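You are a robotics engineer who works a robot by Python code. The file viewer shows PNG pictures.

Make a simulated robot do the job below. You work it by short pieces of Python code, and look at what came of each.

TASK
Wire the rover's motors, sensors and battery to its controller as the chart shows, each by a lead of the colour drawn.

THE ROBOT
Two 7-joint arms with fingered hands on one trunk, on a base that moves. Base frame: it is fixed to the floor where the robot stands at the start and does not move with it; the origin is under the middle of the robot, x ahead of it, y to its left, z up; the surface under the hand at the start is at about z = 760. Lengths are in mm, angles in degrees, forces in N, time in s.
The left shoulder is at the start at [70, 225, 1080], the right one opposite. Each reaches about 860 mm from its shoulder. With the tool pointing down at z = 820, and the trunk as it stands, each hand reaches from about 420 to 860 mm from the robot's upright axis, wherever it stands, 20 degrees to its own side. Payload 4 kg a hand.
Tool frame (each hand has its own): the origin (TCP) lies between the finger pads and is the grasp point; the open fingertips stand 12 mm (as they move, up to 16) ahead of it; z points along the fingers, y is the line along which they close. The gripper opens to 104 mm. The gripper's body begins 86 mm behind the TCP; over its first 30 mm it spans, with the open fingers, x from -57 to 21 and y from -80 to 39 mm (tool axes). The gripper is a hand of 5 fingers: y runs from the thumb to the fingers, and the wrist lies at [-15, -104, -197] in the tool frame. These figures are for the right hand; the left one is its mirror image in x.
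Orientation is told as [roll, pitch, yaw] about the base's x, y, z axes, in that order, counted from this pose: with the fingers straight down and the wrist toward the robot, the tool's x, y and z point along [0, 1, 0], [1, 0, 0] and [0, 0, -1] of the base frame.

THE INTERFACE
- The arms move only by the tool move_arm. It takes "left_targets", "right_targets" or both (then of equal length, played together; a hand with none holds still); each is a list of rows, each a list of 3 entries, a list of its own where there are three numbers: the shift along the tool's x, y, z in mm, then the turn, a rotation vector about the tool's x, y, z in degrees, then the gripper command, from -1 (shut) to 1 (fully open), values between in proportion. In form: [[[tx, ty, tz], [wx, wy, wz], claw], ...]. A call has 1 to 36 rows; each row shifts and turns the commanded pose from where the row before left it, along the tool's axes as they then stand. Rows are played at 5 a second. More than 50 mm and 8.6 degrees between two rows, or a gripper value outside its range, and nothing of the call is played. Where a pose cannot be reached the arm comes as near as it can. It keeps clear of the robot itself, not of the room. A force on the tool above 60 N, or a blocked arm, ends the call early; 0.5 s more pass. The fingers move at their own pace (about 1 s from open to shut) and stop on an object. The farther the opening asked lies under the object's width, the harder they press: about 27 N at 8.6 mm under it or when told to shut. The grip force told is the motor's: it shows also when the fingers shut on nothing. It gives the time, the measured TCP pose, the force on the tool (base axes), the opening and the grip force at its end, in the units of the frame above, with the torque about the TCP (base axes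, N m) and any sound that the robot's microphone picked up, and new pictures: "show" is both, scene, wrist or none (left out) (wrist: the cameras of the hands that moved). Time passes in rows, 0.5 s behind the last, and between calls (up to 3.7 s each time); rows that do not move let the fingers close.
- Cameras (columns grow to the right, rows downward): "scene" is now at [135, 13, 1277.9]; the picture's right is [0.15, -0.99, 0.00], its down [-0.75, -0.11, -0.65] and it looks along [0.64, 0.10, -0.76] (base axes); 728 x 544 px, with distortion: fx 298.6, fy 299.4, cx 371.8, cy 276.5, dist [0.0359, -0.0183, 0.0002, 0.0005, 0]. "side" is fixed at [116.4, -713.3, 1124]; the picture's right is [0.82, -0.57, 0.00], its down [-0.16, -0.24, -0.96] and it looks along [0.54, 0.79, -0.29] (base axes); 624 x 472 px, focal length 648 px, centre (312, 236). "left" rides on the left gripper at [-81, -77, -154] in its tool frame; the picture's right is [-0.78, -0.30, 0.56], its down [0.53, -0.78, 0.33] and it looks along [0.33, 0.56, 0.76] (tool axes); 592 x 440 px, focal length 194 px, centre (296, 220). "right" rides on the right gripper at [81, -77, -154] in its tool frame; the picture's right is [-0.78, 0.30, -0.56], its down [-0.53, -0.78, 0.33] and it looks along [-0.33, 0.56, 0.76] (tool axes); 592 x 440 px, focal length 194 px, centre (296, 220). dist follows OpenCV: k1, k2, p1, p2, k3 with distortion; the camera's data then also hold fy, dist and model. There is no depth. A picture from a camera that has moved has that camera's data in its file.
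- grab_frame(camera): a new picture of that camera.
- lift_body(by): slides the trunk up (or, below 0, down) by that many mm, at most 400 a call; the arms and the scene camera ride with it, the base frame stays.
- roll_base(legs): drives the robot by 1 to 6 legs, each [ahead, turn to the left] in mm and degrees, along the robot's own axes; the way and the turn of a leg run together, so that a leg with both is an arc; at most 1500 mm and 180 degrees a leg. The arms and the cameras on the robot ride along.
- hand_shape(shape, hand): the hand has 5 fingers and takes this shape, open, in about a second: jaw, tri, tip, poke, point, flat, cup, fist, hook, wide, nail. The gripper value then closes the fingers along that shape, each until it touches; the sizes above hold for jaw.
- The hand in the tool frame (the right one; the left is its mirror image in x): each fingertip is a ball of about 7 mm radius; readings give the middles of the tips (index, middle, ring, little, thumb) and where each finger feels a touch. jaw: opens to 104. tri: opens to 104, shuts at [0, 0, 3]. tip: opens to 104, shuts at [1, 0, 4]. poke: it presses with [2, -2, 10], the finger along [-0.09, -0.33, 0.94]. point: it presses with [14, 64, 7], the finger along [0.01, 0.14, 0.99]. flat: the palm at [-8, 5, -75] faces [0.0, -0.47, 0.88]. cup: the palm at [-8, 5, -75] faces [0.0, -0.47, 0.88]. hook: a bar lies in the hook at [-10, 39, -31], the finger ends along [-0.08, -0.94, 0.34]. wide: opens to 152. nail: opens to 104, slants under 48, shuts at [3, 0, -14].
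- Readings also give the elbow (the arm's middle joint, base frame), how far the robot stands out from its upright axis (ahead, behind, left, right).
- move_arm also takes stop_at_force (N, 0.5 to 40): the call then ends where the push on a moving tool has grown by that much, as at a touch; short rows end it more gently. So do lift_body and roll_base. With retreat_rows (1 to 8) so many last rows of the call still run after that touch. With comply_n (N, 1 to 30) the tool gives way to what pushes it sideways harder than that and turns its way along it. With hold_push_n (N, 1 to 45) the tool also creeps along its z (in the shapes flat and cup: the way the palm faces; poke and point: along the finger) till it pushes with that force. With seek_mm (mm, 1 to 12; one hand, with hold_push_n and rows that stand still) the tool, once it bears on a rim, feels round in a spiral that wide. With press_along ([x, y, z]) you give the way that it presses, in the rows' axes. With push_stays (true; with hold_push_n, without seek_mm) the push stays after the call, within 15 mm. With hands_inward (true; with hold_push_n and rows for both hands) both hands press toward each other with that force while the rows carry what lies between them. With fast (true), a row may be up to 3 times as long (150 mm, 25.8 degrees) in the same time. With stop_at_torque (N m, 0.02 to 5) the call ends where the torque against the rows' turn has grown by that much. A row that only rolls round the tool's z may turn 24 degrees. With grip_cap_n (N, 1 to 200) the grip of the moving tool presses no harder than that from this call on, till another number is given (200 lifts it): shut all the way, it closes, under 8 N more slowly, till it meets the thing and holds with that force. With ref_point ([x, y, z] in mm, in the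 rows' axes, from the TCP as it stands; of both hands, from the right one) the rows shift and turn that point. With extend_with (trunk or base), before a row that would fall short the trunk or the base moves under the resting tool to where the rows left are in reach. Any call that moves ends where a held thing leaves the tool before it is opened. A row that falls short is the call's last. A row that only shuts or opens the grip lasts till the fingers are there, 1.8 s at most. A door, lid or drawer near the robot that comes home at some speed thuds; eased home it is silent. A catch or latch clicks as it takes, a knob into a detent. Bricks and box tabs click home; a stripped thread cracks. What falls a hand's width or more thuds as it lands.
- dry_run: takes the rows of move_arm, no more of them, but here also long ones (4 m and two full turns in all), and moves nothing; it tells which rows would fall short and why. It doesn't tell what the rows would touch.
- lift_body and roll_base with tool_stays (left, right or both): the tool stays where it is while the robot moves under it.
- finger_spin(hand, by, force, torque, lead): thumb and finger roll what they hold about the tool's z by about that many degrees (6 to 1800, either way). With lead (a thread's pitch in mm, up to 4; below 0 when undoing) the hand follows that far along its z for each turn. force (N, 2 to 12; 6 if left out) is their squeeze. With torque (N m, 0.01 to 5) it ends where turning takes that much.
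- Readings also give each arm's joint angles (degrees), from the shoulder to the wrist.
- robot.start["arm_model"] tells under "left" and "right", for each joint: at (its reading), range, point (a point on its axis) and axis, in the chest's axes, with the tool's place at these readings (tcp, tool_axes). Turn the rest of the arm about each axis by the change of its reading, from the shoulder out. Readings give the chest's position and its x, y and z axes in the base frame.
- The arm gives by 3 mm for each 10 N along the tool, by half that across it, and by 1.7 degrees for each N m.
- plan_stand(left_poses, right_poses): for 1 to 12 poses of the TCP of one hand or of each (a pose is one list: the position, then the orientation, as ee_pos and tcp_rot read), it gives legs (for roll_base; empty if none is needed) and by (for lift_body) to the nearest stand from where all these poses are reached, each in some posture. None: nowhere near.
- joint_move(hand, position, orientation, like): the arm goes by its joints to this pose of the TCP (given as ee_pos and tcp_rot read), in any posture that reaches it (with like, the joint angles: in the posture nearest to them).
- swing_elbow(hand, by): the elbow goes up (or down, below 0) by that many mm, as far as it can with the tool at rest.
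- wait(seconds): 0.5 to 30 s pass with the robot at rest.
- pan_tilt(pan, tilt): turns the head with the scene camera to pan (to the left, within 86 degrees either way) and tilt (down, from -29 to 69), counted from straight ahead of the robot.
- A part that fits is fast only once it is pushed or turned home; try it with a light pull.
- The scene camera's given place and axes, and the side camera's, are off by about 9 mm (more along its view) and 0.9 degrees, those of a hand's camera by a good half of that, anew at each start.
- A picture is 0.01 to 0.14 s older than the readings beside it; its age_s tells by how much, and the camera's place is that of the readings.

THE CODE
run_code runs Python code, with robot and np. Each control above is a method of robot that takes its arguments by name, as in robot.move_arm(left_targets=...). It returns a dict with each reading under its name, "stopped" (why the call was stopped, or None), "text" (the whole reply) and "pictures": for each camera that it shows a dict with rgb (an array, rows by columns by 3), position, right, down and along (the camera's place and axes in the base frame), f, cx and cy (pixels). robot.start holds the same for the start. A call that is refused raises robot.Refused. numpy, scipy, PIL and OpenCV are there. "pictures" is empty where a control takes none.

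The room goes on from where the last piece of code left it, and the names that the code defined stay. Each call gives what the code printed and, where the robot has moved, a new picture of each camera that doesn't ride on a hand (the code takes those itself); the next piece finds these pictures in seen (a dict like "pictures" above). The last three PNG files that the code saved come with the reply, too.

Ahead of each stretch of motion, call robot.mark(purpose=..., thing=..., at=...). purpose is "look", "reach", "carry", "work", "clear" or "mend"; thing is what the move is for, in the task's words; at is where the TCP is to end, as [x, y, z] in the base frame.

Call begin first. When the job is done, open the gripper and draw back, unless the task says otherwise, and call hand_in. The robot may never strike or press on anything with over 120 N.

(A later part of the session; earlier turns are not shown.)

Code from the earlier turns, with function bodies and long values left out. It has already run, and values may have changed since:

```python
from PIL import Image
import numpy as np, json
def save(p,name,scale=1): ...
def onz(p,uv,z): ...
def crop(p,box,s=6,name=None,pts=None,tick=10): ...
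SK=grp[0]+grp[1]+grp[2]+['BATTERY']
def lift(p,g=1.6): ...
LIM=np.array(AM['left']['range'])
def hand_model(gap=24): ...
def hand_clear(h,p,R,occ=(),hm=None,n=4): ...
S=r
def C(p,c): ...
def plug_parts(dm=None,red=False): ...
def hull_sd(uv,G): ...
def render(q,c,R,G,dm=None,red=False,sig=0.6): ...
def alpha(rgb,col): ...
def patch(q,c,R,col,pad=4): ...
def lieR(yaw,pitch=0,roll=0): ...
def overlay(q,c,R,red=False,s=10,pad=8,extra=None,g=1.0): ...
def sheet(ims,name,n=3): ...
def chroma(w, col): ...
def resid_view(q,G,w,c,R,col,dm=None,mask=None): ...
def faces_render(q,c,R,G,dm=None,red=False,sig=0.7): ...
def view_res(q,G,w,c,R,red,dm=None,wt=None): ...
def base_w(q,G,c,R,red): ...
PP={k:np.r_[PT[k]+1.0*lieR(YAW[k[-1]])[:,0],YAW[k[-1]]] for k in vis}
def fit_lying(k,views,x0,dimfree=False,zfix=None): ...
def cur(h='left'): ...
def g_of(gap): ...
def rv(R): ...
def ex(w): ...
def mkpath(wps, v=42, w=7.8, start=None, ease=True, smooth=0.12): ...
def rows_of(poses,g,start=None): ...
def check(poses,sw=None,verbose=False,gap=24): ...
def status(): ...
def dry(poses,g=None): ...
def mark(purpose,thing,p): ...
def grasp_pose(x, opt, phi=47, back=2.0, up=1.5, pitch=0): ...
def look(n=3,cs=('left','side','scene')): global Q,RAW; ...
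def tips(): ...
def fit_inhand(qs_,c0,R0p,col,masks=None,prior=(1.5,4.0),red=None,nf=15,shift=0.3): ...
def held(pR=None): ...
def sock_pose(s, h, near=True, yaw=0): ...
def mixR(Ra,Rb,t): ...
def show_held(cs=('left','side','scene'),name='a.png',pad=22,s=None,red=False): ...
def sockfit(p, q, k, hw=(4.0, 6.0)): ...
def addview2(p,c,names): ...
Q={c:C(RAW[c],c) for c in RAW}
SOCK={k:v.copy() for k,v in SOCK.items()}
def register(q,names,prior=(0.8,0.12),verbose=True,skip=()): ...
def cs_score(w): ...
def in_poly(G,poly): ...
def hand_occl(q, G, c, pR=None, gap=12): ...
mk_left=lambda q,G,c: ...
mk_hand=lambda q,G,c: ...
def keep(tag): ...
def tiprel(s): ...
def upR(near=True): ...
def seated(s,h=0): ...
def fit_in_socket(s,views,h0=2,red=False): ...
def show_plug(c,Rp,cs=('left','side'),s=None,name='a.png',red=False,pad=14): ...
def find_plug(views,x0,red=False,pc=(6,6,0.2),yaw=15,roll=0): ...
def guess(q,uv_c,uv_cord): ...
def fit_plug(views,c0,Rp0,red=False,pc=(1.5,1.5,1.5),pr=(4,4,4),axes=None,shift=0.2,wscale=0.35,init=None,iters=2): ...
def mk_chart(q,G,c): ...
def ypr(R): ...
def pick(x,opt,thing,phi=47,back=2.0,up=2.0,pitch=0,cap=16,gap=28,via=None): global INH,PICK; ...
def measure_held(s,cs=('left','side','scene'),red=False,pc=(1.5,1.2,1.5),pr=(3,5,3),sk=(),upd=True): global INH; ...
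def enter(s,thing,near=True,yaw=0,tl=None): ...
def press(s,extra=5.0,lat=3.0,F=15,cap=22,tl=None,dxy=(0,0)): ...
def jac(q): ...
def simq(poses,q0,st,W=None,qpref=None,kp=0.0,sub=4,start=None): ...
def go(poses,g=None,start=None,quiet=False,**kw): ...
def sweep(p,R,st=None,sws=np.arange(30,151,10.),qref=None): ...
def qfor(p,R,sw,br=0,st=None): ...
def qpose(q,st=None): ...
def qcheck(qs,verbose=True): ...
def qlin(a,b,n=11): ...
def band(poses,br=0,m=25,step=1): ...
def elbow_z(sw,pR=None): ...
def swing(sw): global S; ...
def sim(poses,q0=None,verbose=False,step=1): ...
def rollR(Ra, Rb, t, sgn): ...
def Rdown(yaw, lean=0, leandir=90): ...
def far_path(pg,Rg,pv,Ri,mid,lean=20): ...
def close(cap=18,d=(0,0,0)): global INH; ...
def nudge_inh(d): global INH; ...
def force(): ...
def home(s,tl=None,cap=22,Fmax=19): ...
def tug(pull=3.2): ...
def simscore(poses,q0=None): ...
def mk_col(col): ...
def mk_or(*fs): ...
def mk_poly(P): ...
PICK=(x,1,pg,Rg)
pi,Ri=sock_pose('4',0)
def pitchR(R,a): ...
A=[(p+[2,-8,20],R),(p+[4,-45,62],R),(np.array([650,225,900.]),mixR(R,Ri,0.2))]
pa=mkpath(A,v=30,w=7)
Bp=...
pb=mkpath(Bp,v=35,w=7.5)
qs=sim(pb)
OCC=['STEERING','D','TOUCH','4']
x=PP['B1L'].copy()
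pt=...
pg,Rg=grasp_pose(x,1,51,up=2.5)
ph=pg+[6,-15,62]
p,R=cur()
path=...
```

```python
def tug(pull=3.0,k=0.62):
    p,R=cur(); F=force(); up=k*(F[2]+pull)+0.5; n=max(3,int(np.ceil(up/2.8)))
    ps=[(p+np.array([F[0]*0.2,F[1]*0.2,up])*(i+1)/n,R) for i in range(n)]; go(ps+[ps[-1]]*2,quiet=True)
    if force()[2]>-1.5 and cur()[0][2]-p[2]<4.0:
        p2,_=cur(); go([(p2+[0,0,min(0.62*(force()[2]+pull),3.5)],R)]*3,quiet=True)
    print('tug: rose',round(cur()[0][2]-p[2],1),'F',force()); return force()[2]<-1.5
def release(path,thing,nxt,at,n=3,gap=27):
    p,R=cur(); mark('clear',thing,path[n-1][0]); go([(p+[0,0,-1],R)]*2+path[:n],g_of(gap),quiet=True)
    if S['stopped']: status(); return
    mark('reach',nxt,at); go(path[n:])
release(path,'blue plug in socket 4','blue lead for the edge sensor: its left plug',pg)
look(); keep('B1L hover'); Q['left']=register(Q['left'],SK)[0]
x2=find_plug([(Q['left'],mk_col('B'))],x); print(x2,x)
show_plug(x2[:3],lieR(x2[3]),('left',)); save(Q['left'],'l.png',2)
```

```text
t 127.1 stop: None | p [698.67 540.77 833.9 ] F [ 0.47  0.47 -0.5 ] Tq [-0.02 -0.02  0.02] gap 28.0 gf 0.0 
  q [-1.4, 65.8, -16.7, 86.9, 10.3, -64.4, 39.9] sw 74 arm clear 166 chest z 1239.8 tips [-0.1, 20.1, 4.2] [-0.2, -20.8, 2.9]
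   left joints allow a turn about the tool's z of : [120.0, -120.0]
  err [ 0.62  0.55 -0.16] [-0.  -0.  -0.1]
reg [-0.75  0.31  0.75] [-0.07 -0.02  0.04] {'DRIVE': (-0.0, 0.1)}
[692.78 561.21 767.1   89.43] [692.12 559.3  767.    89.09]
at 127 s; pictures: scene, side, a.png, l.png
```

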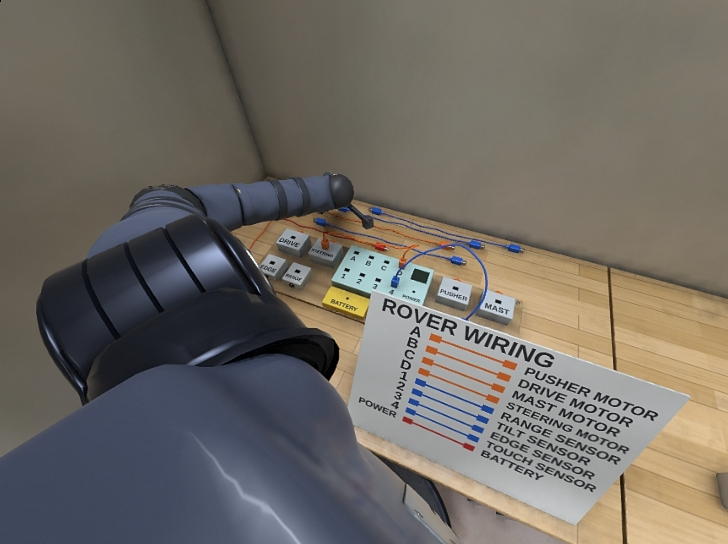

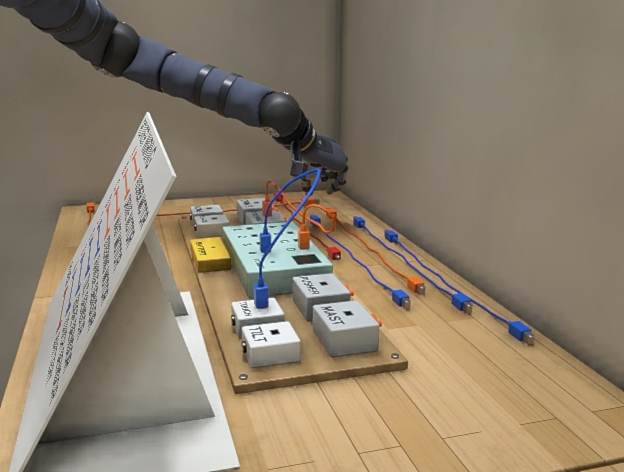

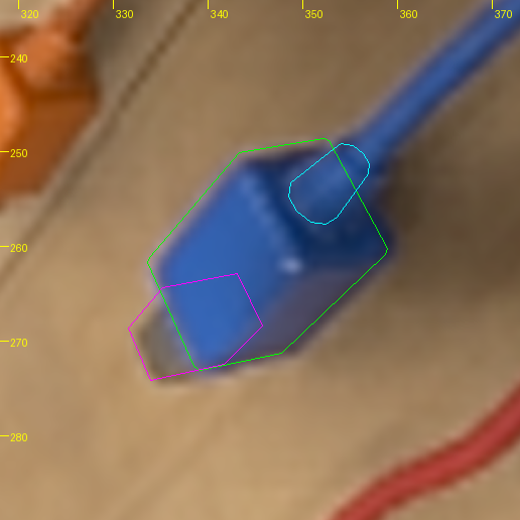

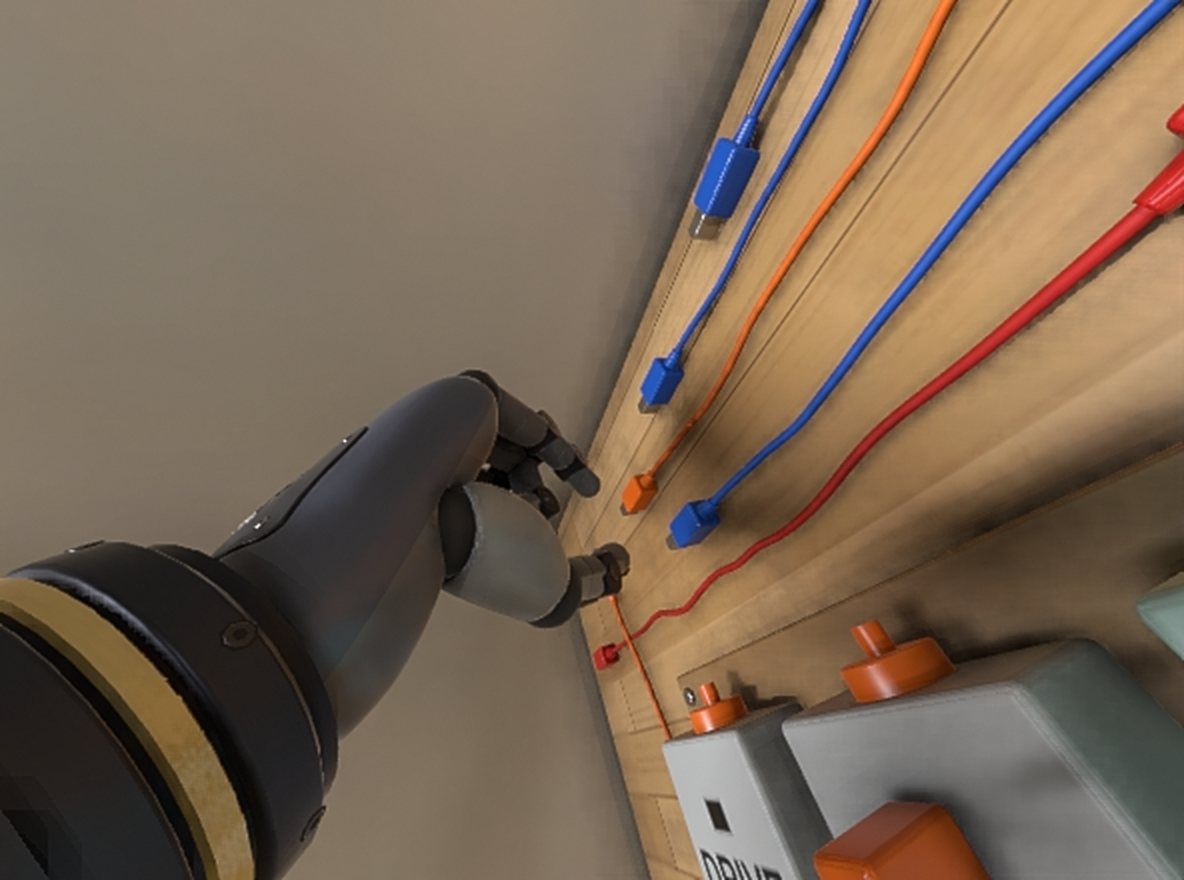

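```python
print([onz(Q['left'],uv,762)[:2].round(1) for uv in [(343,305),(356,291),(372,280),(390,269)]])
x=np.array([692.5,560,767,89.3])
pick(x+[2.0,0,0,0],1,'blue lead for the edge sensor: its left plug',phi=51,up=2.3,pitch=-1,gap=22.5); PICK=(x,)+PICK[1:]
look(); e=[[t] for t in tips()[[0,4]]]; print(tips()[[0,4]])
sheet([overlay(Q[k],x[:3],lieR(x[3]),pad=25,extra=e,g=1.3) for k in ('left',)],'a.png')
```

```text
[array([657.5, 613.5]), array([661.4, 575.4]), array([660.5, 542.7]), array([658.7, 514.5])]
[(9.2, 'cam', 'ctl'), (10.4, 'fingers', 'table'), (33.4, 'curled', 'table'), (34.4, 'flange', 'plugSTEERING')]
above: err [-1.53 -0.93  0.64] None
t 129.2 stop: None | p [692.62 557.3  771.8 ] F [0.57 1.46 1.8 ] Tq [ 0.02 -0.02  0.  ] gap 20.3 gf 0.1 
  q [1.0, 59.2, -19.5, 76.3, 5.5, -57.7, 39.4] sw 71 arm clear 128 chest z 1239.8 tips [-0.3, 18.6, 4.2] [-0.5, -18.5, 2.9]
   left_touch : [[-2.3, 20.6, 13.4], None, None, None, None]
   left joints allow a turn about the tool's z of : [100.0, -90.0]
  err [-1.27  1.75 -0.06] [-0.2   0.4   0.29]
[[711.14 559.57 767.89]
 [674.07 558.87 769.68]]
at 129 s; pictures: scene, side, a.png
```

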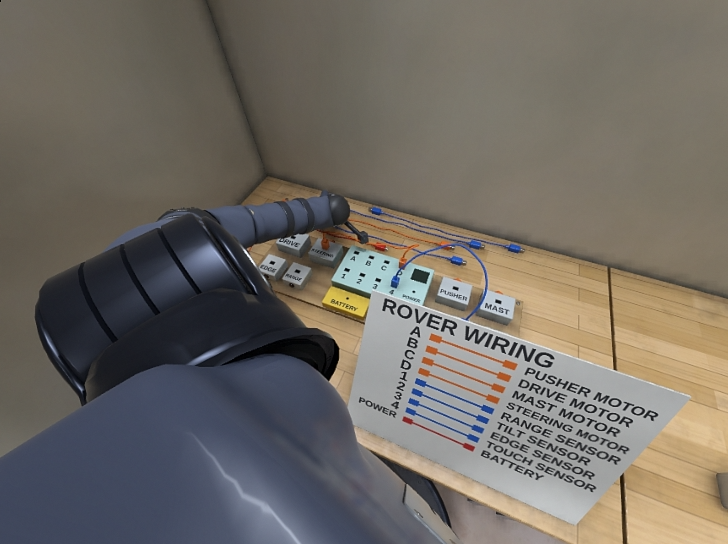

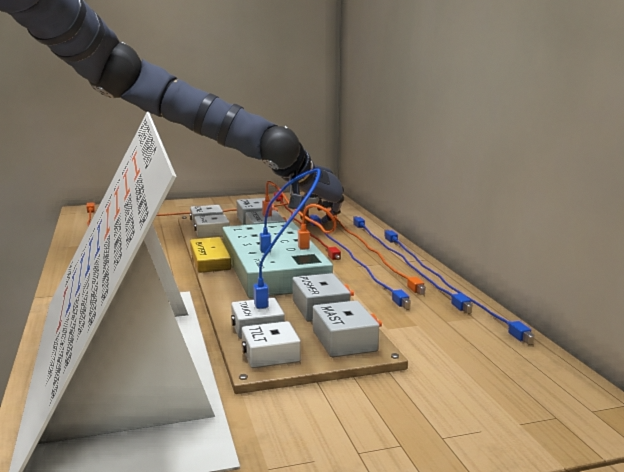

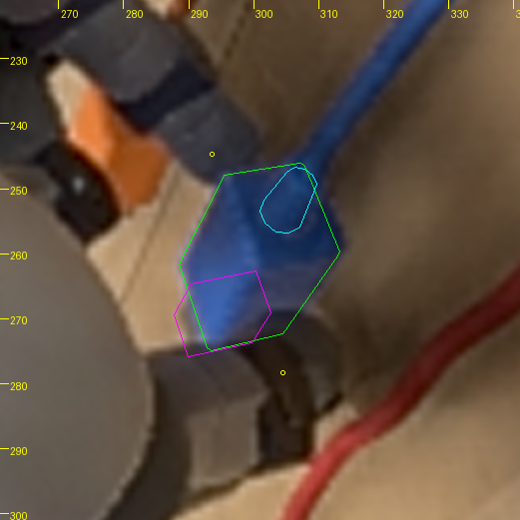

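```python
close(18)
look(); keep('B1L closed')
sheet([crop(lift(Q['scene'],1.2),(310,195,420,275),7),crop(lift(Q['side'],1.2),(250,160,360,240),7)],'a.png'); save(Q['left'],'l.png',1.5)
p,R=cur(); pi,Ri=sock_pose('3',0); print(pi,hand_clear('left',pi,Ri,OCC)); ph,_=sock_pose('3',24)
path=mkpath([(p+[3,-5,30],R),(p+[10,-25,85],R),(np.array([660,470,925.]),mixR(R,Ri,0.35)),(np.array([570,380,925.]),mixR(R,Ri,0.8)),(ph+[0,8,25],Ri),(ph,Ri)],v=35,w=7.5)
sim(path,verbose=True,step=3); dry(path)
```

```text
t 130.9 stop: None | p [692.78 557.46 772.3 ] F [0.85 0.92 3.3 ] Tq [ 0.04 -0.04  0.02] gap 6.6 gf 18.2 
  q [1.0, 59.2, -19.5, 76.3, 5.3, -57.7, 39.6] sw 71 arm clear 128 chest z 1239.8 tips [-1.9, 10.7, 4.9] [-0.2, -13.0, 2.8]
   left_mean force : [1.03, 0.0, 3.02]
   left_touch : [[-1.9, 8.3, 6.1], None, None, None, [0.1, -8.2, 2.8]]
   right_mean force : [-0.15, 0.06, 0.16]
   left joints allow a turn about the tool's z of : [100.0, -90.0]
  err [0.16 0.16 0.5 ] [ 0.3  -0.1  -0.01]
in hand [-0.75 -1.3   4.94]
[529.04 313.89 828.43] [(4.2, 'curled', 'ctl'), (7.6, 'tips', 'ctl'), (15.5, 'fingers', 'ctl'), (21.3, 'palm', 'ctl')]
0 [695. 555. 791.] sw 72 [ -0.  61. -18.  80.   7. -60.  39.] room 145 body 137 (27.9, 'cam', 'ctl')
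3 [700. 521. 877.] sw 74 [ -3.  71. -11.  93.  22. -67.  38.] room 170 body 148 (94.0, 'palm', 'back')
6 [666. 477. 924.] sw 71 [-32.  72.  25. 104.  43. -63.  38.] room 165 body 150 (95.3, 'tips', 'plugSTEERING')
9 [623. 433. 925.] sw 57 [-36.  57.  38. 110.  56. -59.  31.] room 168 body 136 (85.4, 'tips', 'plugSTEERING')
12 [572. 382. 925.] sw 49 [-39.  44.  42. 115.  72. -54.  25.] room 188 body 116 (95.6, 'curled', 'plugSTEERING')
15 [529. 318. 868.] sw 41 [-36.  29.  33. 111.  85. -44.  10.] room 171 body 85 (41.9, 'tips', 'plug4')
16 [529. 314. 852.] sw 40 [-35.  28.  31. 109.  85. -43.   7.] room 156 body 82 (28.2, 'curled', 'ctl')
n=17 room 145@0 body 82 joint 27(j1)@13 hand (27.9, 'cam', 'ctl')@0 max dq 18 end sw 40 [-35.  28.  31. 109.  85. -43.   7.]
every row is in reach
at 131 s; pictures: scene, side, a.png, l.png
```

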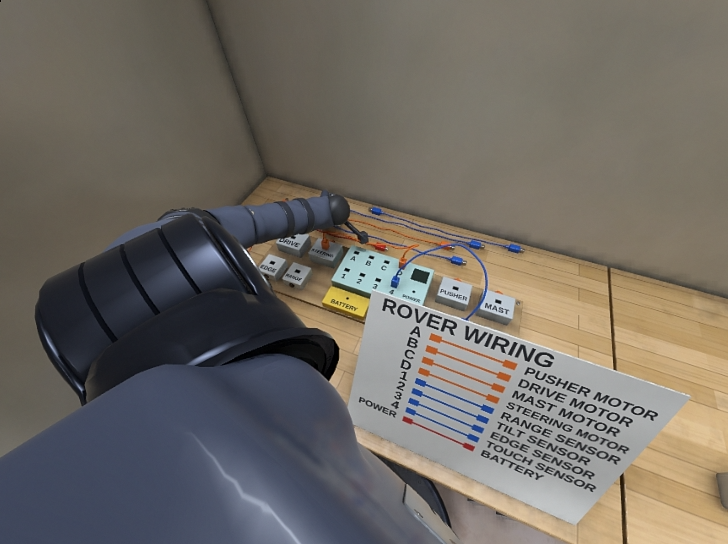

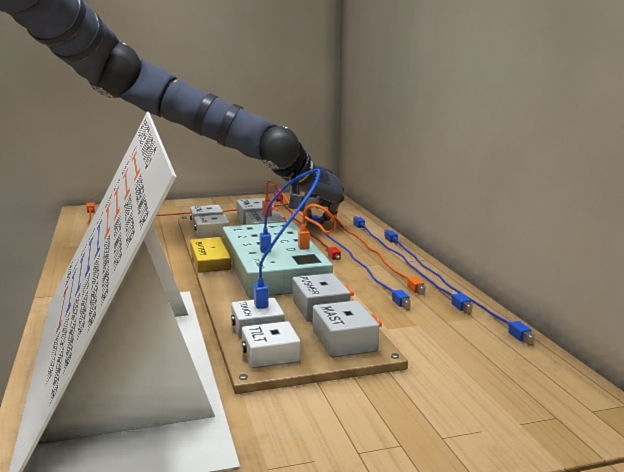

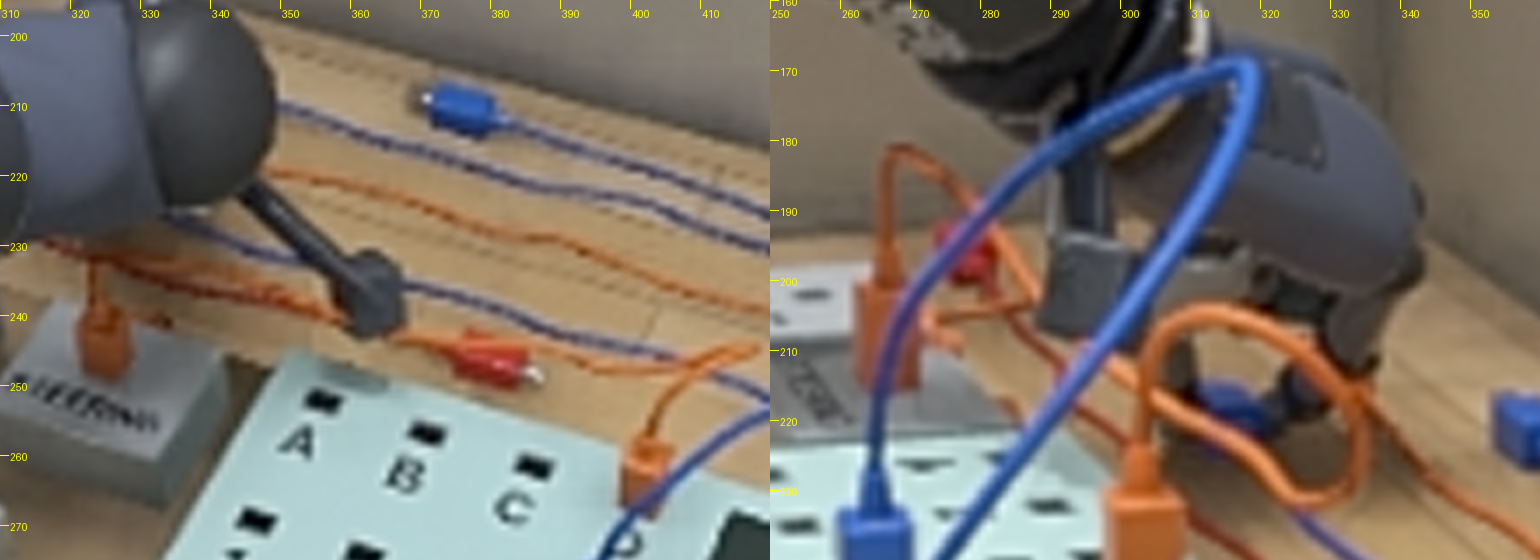

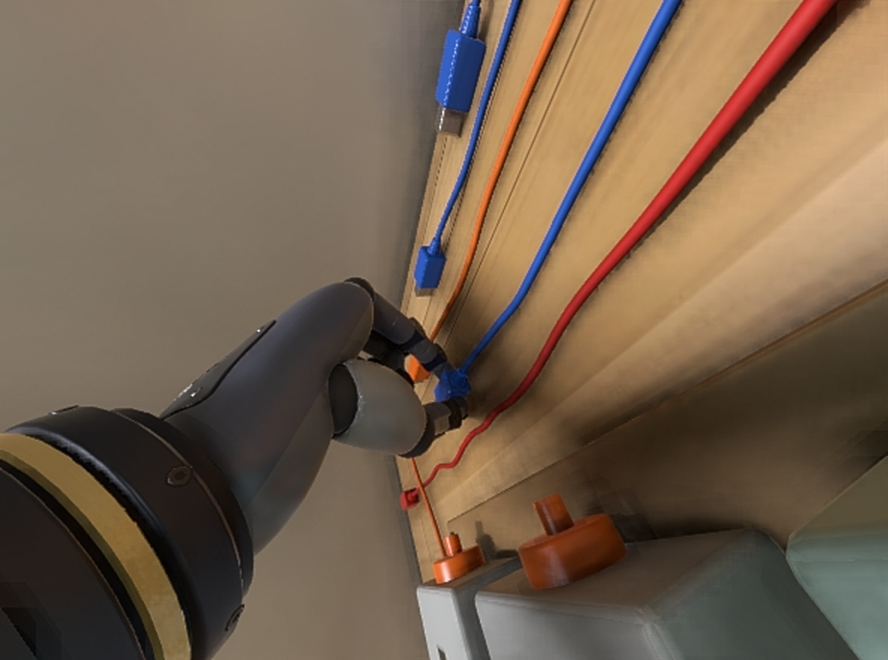

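```python
mark('carry','blue plug into socket 3',pi)
go(path); look(); keep('3 hover'); measure_held('3'); save(Q['left'],'l.png',1.5)
```

```text
t 134.8 stop: None | p [530.72 313.06 853.1 ] F [0.66 0.54 0.  ] Tq [ 0.   -0.01  0.  ] gap 6.5 gf 8.6 
  q [-34.5, 27.7, 31.3, 109.0, 85.1, -44.3, 7.3] sw 40 arm clear 154 chest z 1236.3 tips [-2.2, 11.4, 5.0] [-0.9, -13.1, 3.1]
   left_touch : [[-2.7, 8.7, 4.5], None, None, None, [-0.5, -7.7, 3.2]]
   left joints allow a turn about the tool's z of : [170.0, -160.0]
  err [ 1.68 -0.83  0.67] [-0.39  0.02 -0.21]
reg [-1.24  0.35 -0.28] [-0.05  0.09  0.01] {'POWER': (-0.2, 0.2), 'PUSHER': (0.1, -0.0), 'MAST': (0.1, -0.1)}
shift [-0.1  -1.56 -1.8 ] turn [-0.01 -1.16 -1.35] tip-sock [ 2.06 -2.59 11.4 ] in hand [-0.32 -1.35  7.29]
at 135 s; pictures: scene, side, a.png, l.png
```

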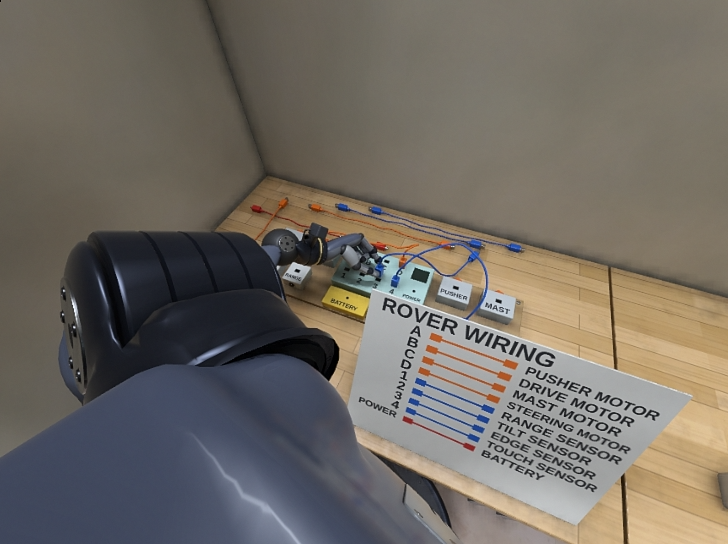

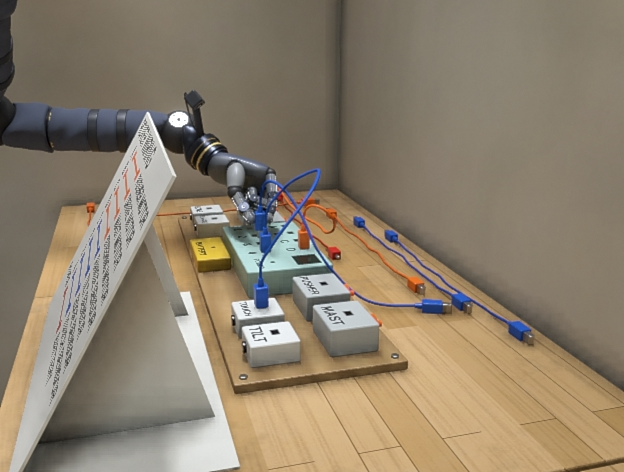

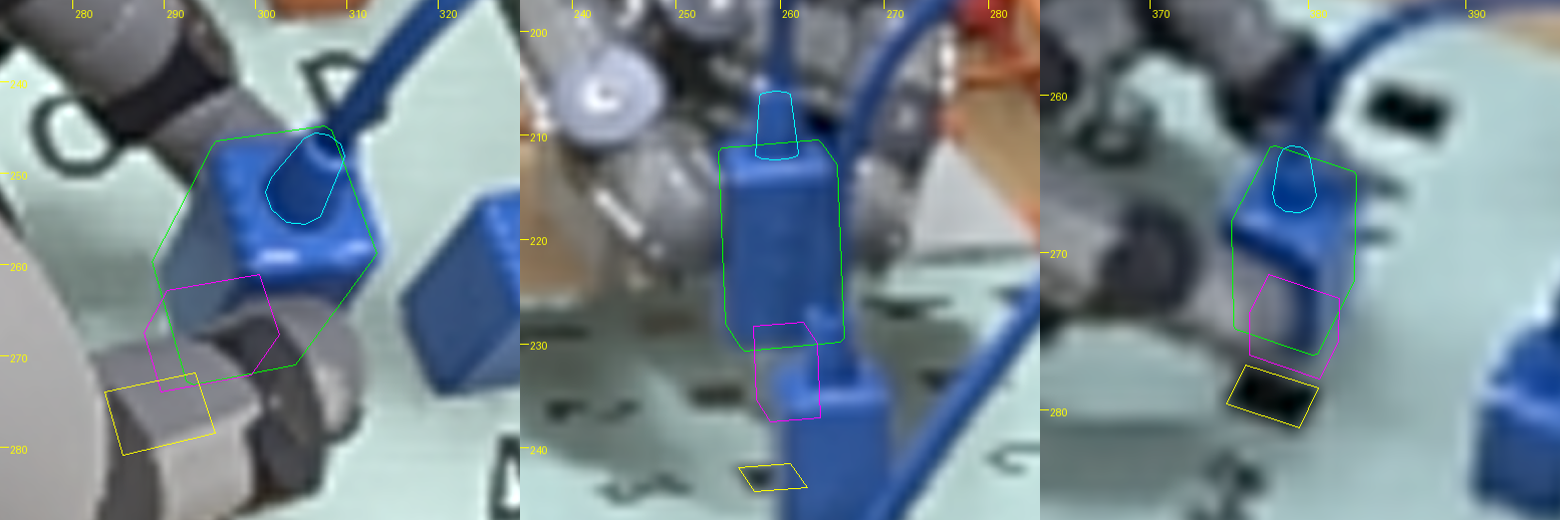

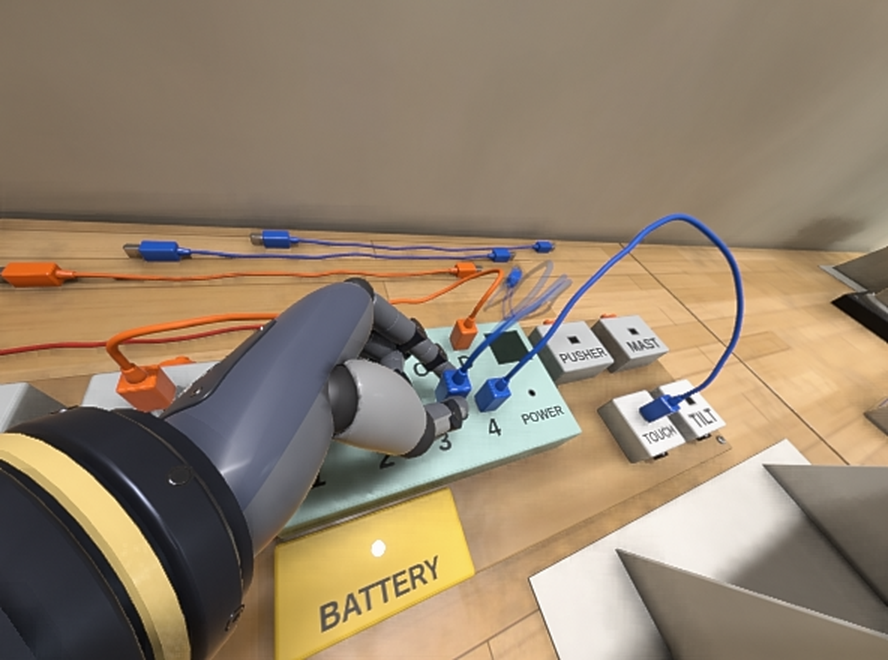

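```python
import inspect
look()
measure_held('3',upd=False)
print(tiprel('3'))
save(RAW['side']['rgb'],'b.png') if False else None
```

```text
reg [-1.21  0.29 -0.49] [-0.06  0.05  0.02] {'POWER': (-0.1, 0.2), 'PUSHER': (0.1, 0.0), 'MAST': (0.0, -0.0)}
shift [ 0.06 -0.07 -0.24] turn [-0.39 -0.24 -0.79] tip-sock [ 2.22 -2.84 11.17] in hand [-0.18 -1.29  7.49]
[ 2.06 -2.59 11.4 ]
at 135 s; pictures: a.png
```

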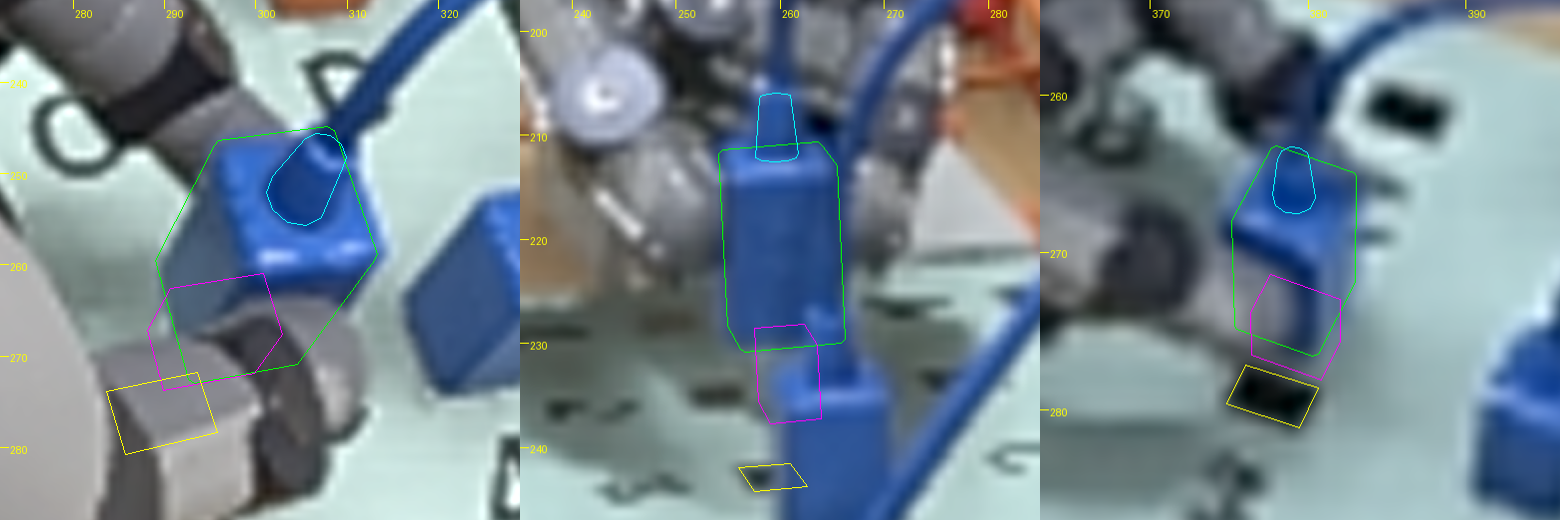

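```python
Image.fromarray(RAW['scene']['rgb'].astype(np.uint8)).resize((1456,1088),Image.LANCZOS).save('a.png')
Image.fromarray(RAW['side']['rgb'].astype(np.uint8)).resize((1248,944),Image.LANCZOS).save('b.png')
Image.fromarray(RAW['left']['rgb'].astype(np.uint8)).resize((1184,880),Image.LANCZOS).save('c.png')
print(sock_pose('3',14.5), cur())
print(hand_clear('left',*sock_pose('3',0),OCC))
```

```text
(array([529.08, 315.47, 844.71]), array([[-0.02,  1.  , -0.01],
       [ 0.63,  0.  , -0.78],
       [-0.78, -0.03, -0.63]])) (array([530.72, 313.06, 853.1 ]), array([[ 0.01,  1.  , -0.02],
       [ 0.63, -0.03, -0.78],
       [-0.78, -0.01, -0.63]]))
[(5.5, 'curled', 'ctl'), (9.0, 'tips', 'ctl'), (16.8, 'fingers', 'ctl'), (22.6, 'palm', 'ctl')]
at 135 s; pictures: a.png, b.png, c.png
```

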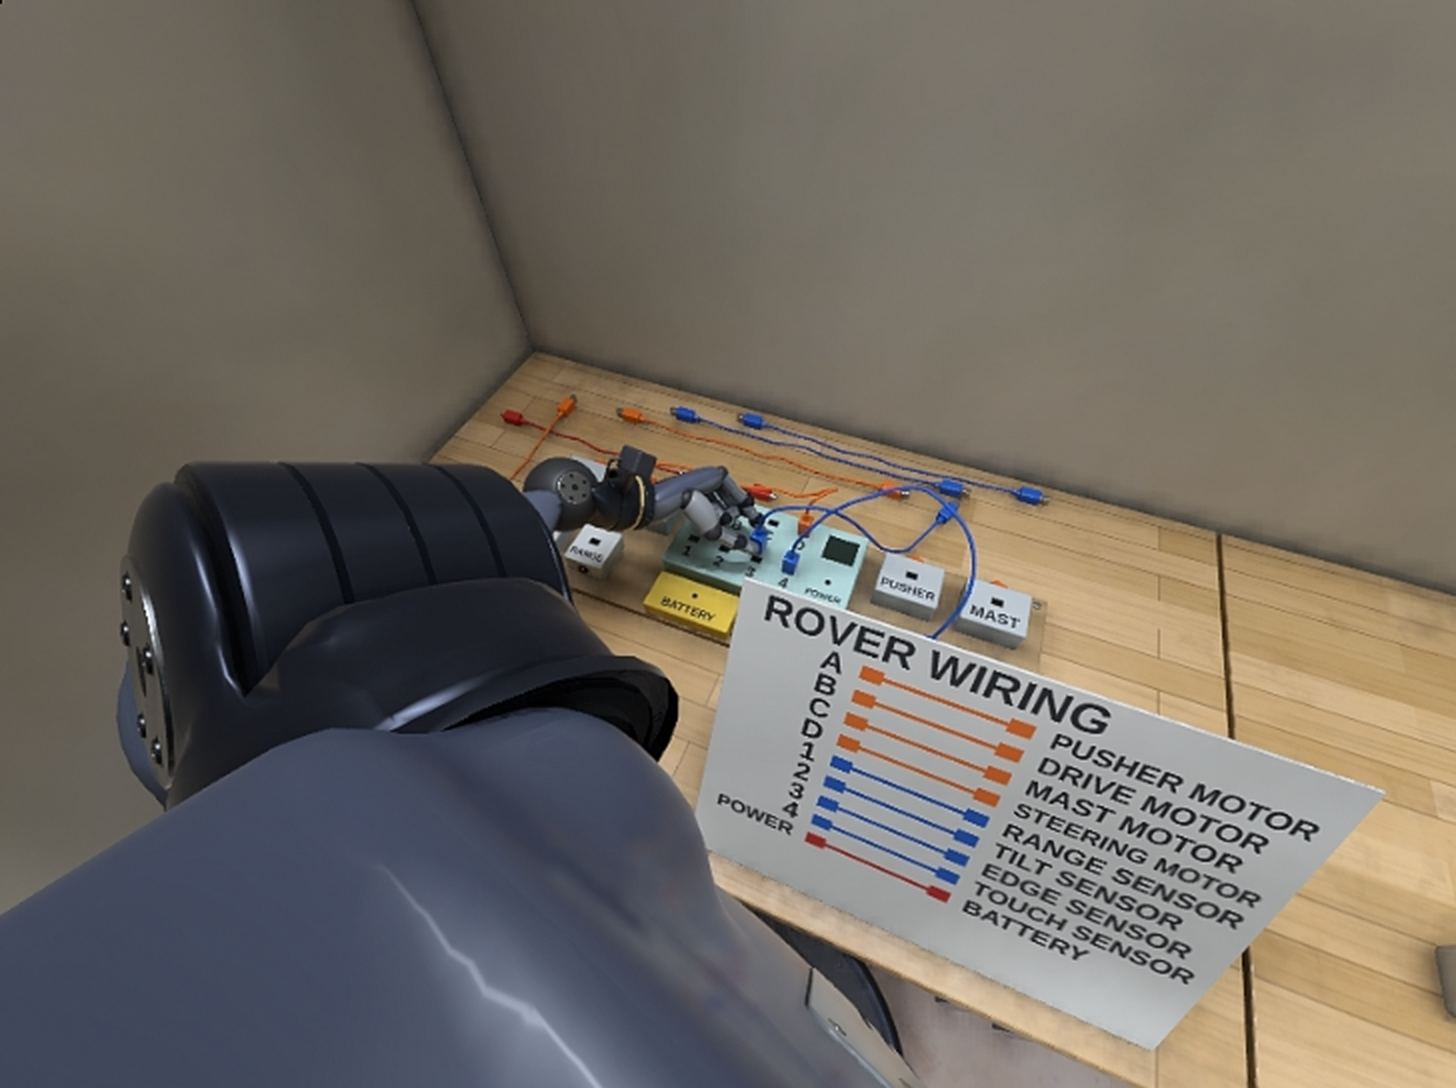

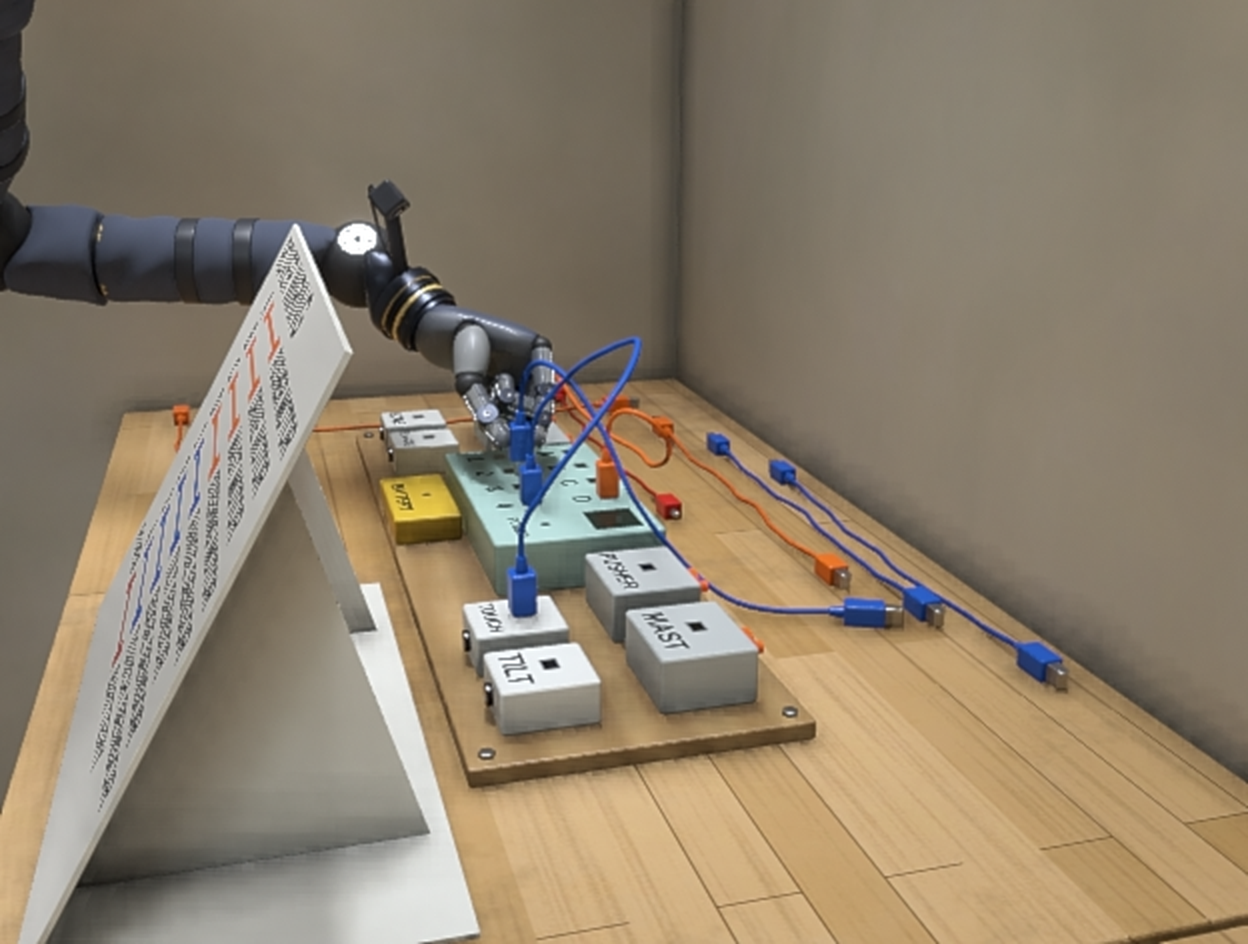

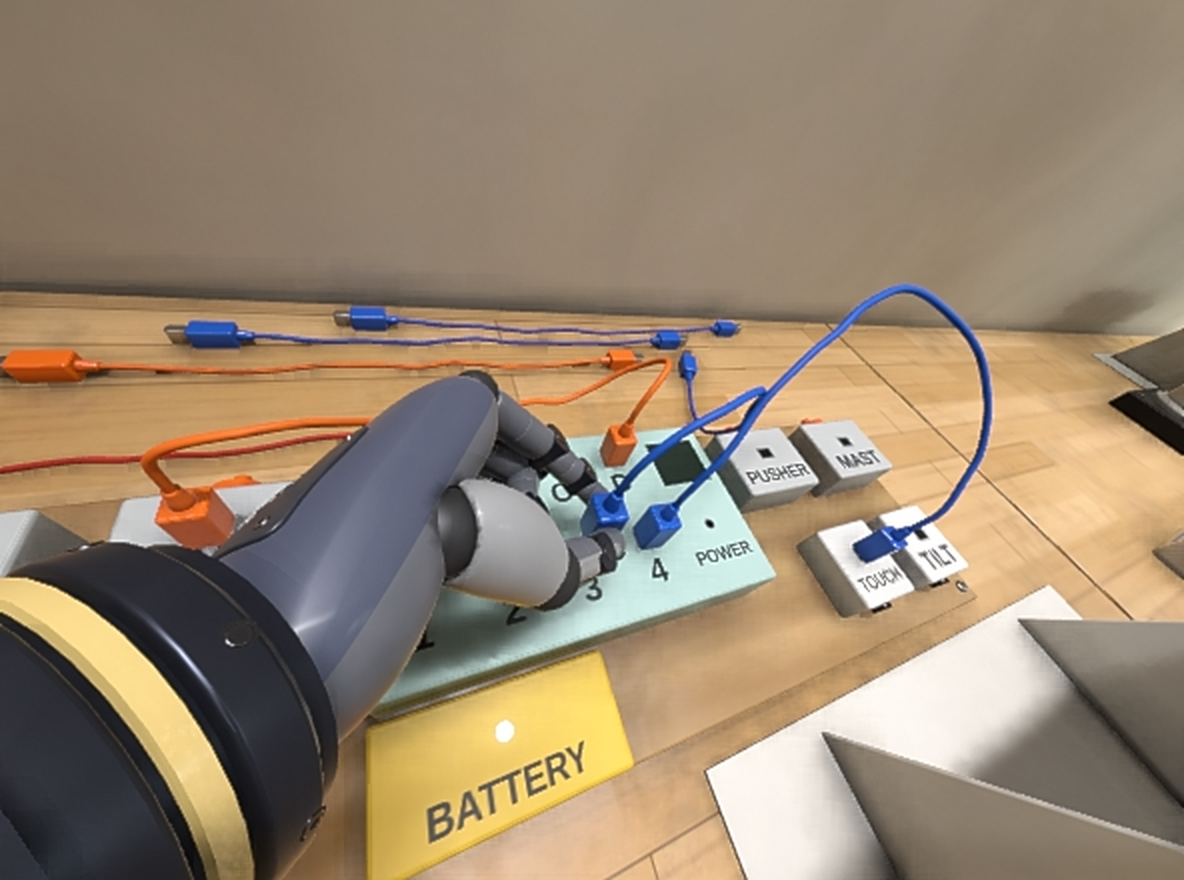

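```python
enter('3','blue plug into socket 3')
if tiprel('3')[2]<-2.5:
    h=home('3')
    print('heard',h)
    if h: print(tug())
look(); measure_held('3',upd=False)
```

```text
before [0.16 0.71 1.17] None
t 137.9 stop: stopped in row 6 (left hand): the force on the tool changed by as much as was asked; the commanded pose now lies on the row's line, as far along as the tool got | p [529.54 315.93 839.3 ] F [ 1.08 -0.38  0.7 ] Tq [ 0.01 -0.01  0.06] gap 6.6 gf 14.9 
  q [-34.5, 26.8, 30.5, 108.0, 83.4, -43.1, 8.1] sw 39 arm clear 144 chest z 1236.3 tips [-2.2, 11.4, 5.0] [-2.1, -12.6, 3.1]
   left_touch : [[-2.9, 7.8, 4.8], None, None, None, [-1.9, -7.5, 2.9]]
   left joints allow a turn about the tool's z of : [170.0, -160.0]
   stopped in row 6 (left hand) : the force on the tool changed by as much as was asked; the commanded pose now lies on the row's line, as far along as the tool got
  err [0.51 0.38 7.09] [-0.1 -0.1  0. ]
tip [ 0.59  0.47 -2.42]
reg [-0.   -0.43 -0.01] [-0.01 -0.02  0.01] {'POWER': (0.1, -0.1), 'PUSHER': (0.1, 0.0), 'MAST': (-0.1, 0.0)}
shift [ 2.01 -1.26  0.52] turn [-6.35 -7.05  2.17] tip-sock [ 5.77 -3.53 -1.54] in hand [-1.55  0.64  7.92]
at 138 s; pictures: scene, side, a.png
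```

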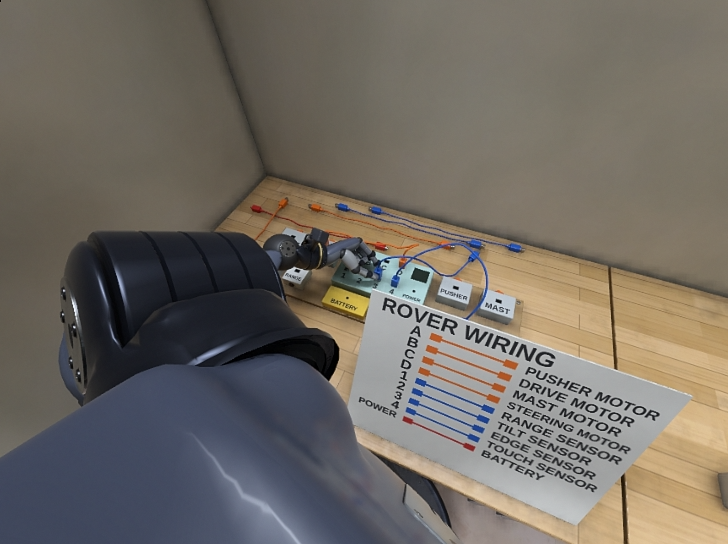

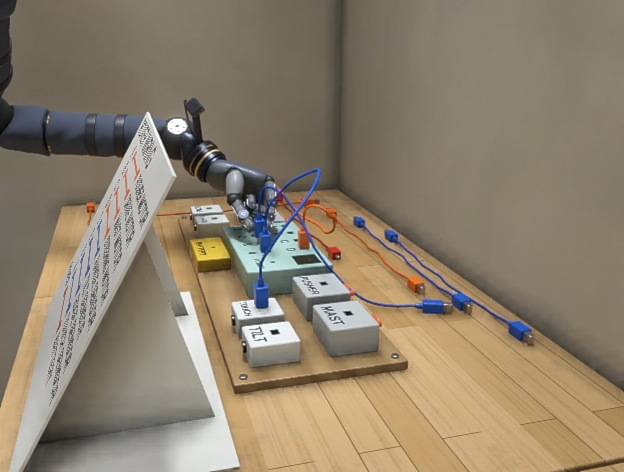

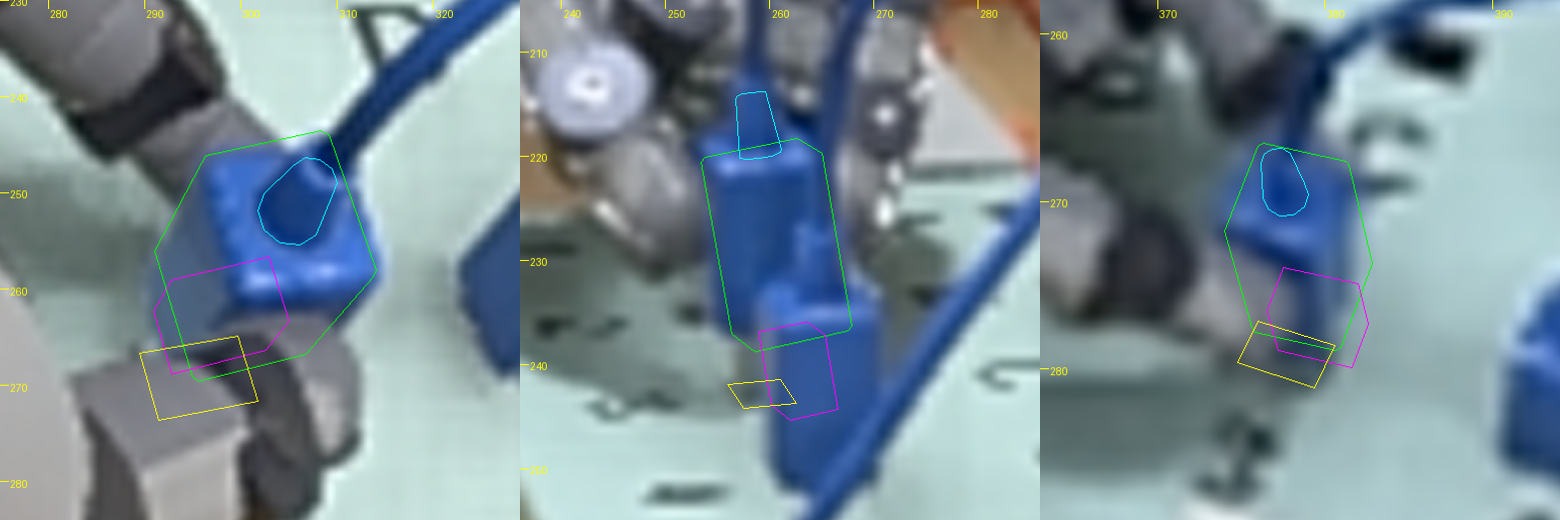

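```python
c0,Rp0=held()
e=[SOCK['3']+np.array([[4,6,0],[4,-6,0],[-4,-6,0],[-4,6,0],[4,6,0]])]
sheet([overlay(Q[k],c0,Rp0,False,pad=14 if k=='left' else 9,extra=e,g=1.4) for k in ('left','side','scene')],'a.png')
look(n=8)
crop(lift(Q['side'],1.5),(240,205,285,255),22).save('b.png')
```

```text
at 138 s; pictures: a.png, b.png
```

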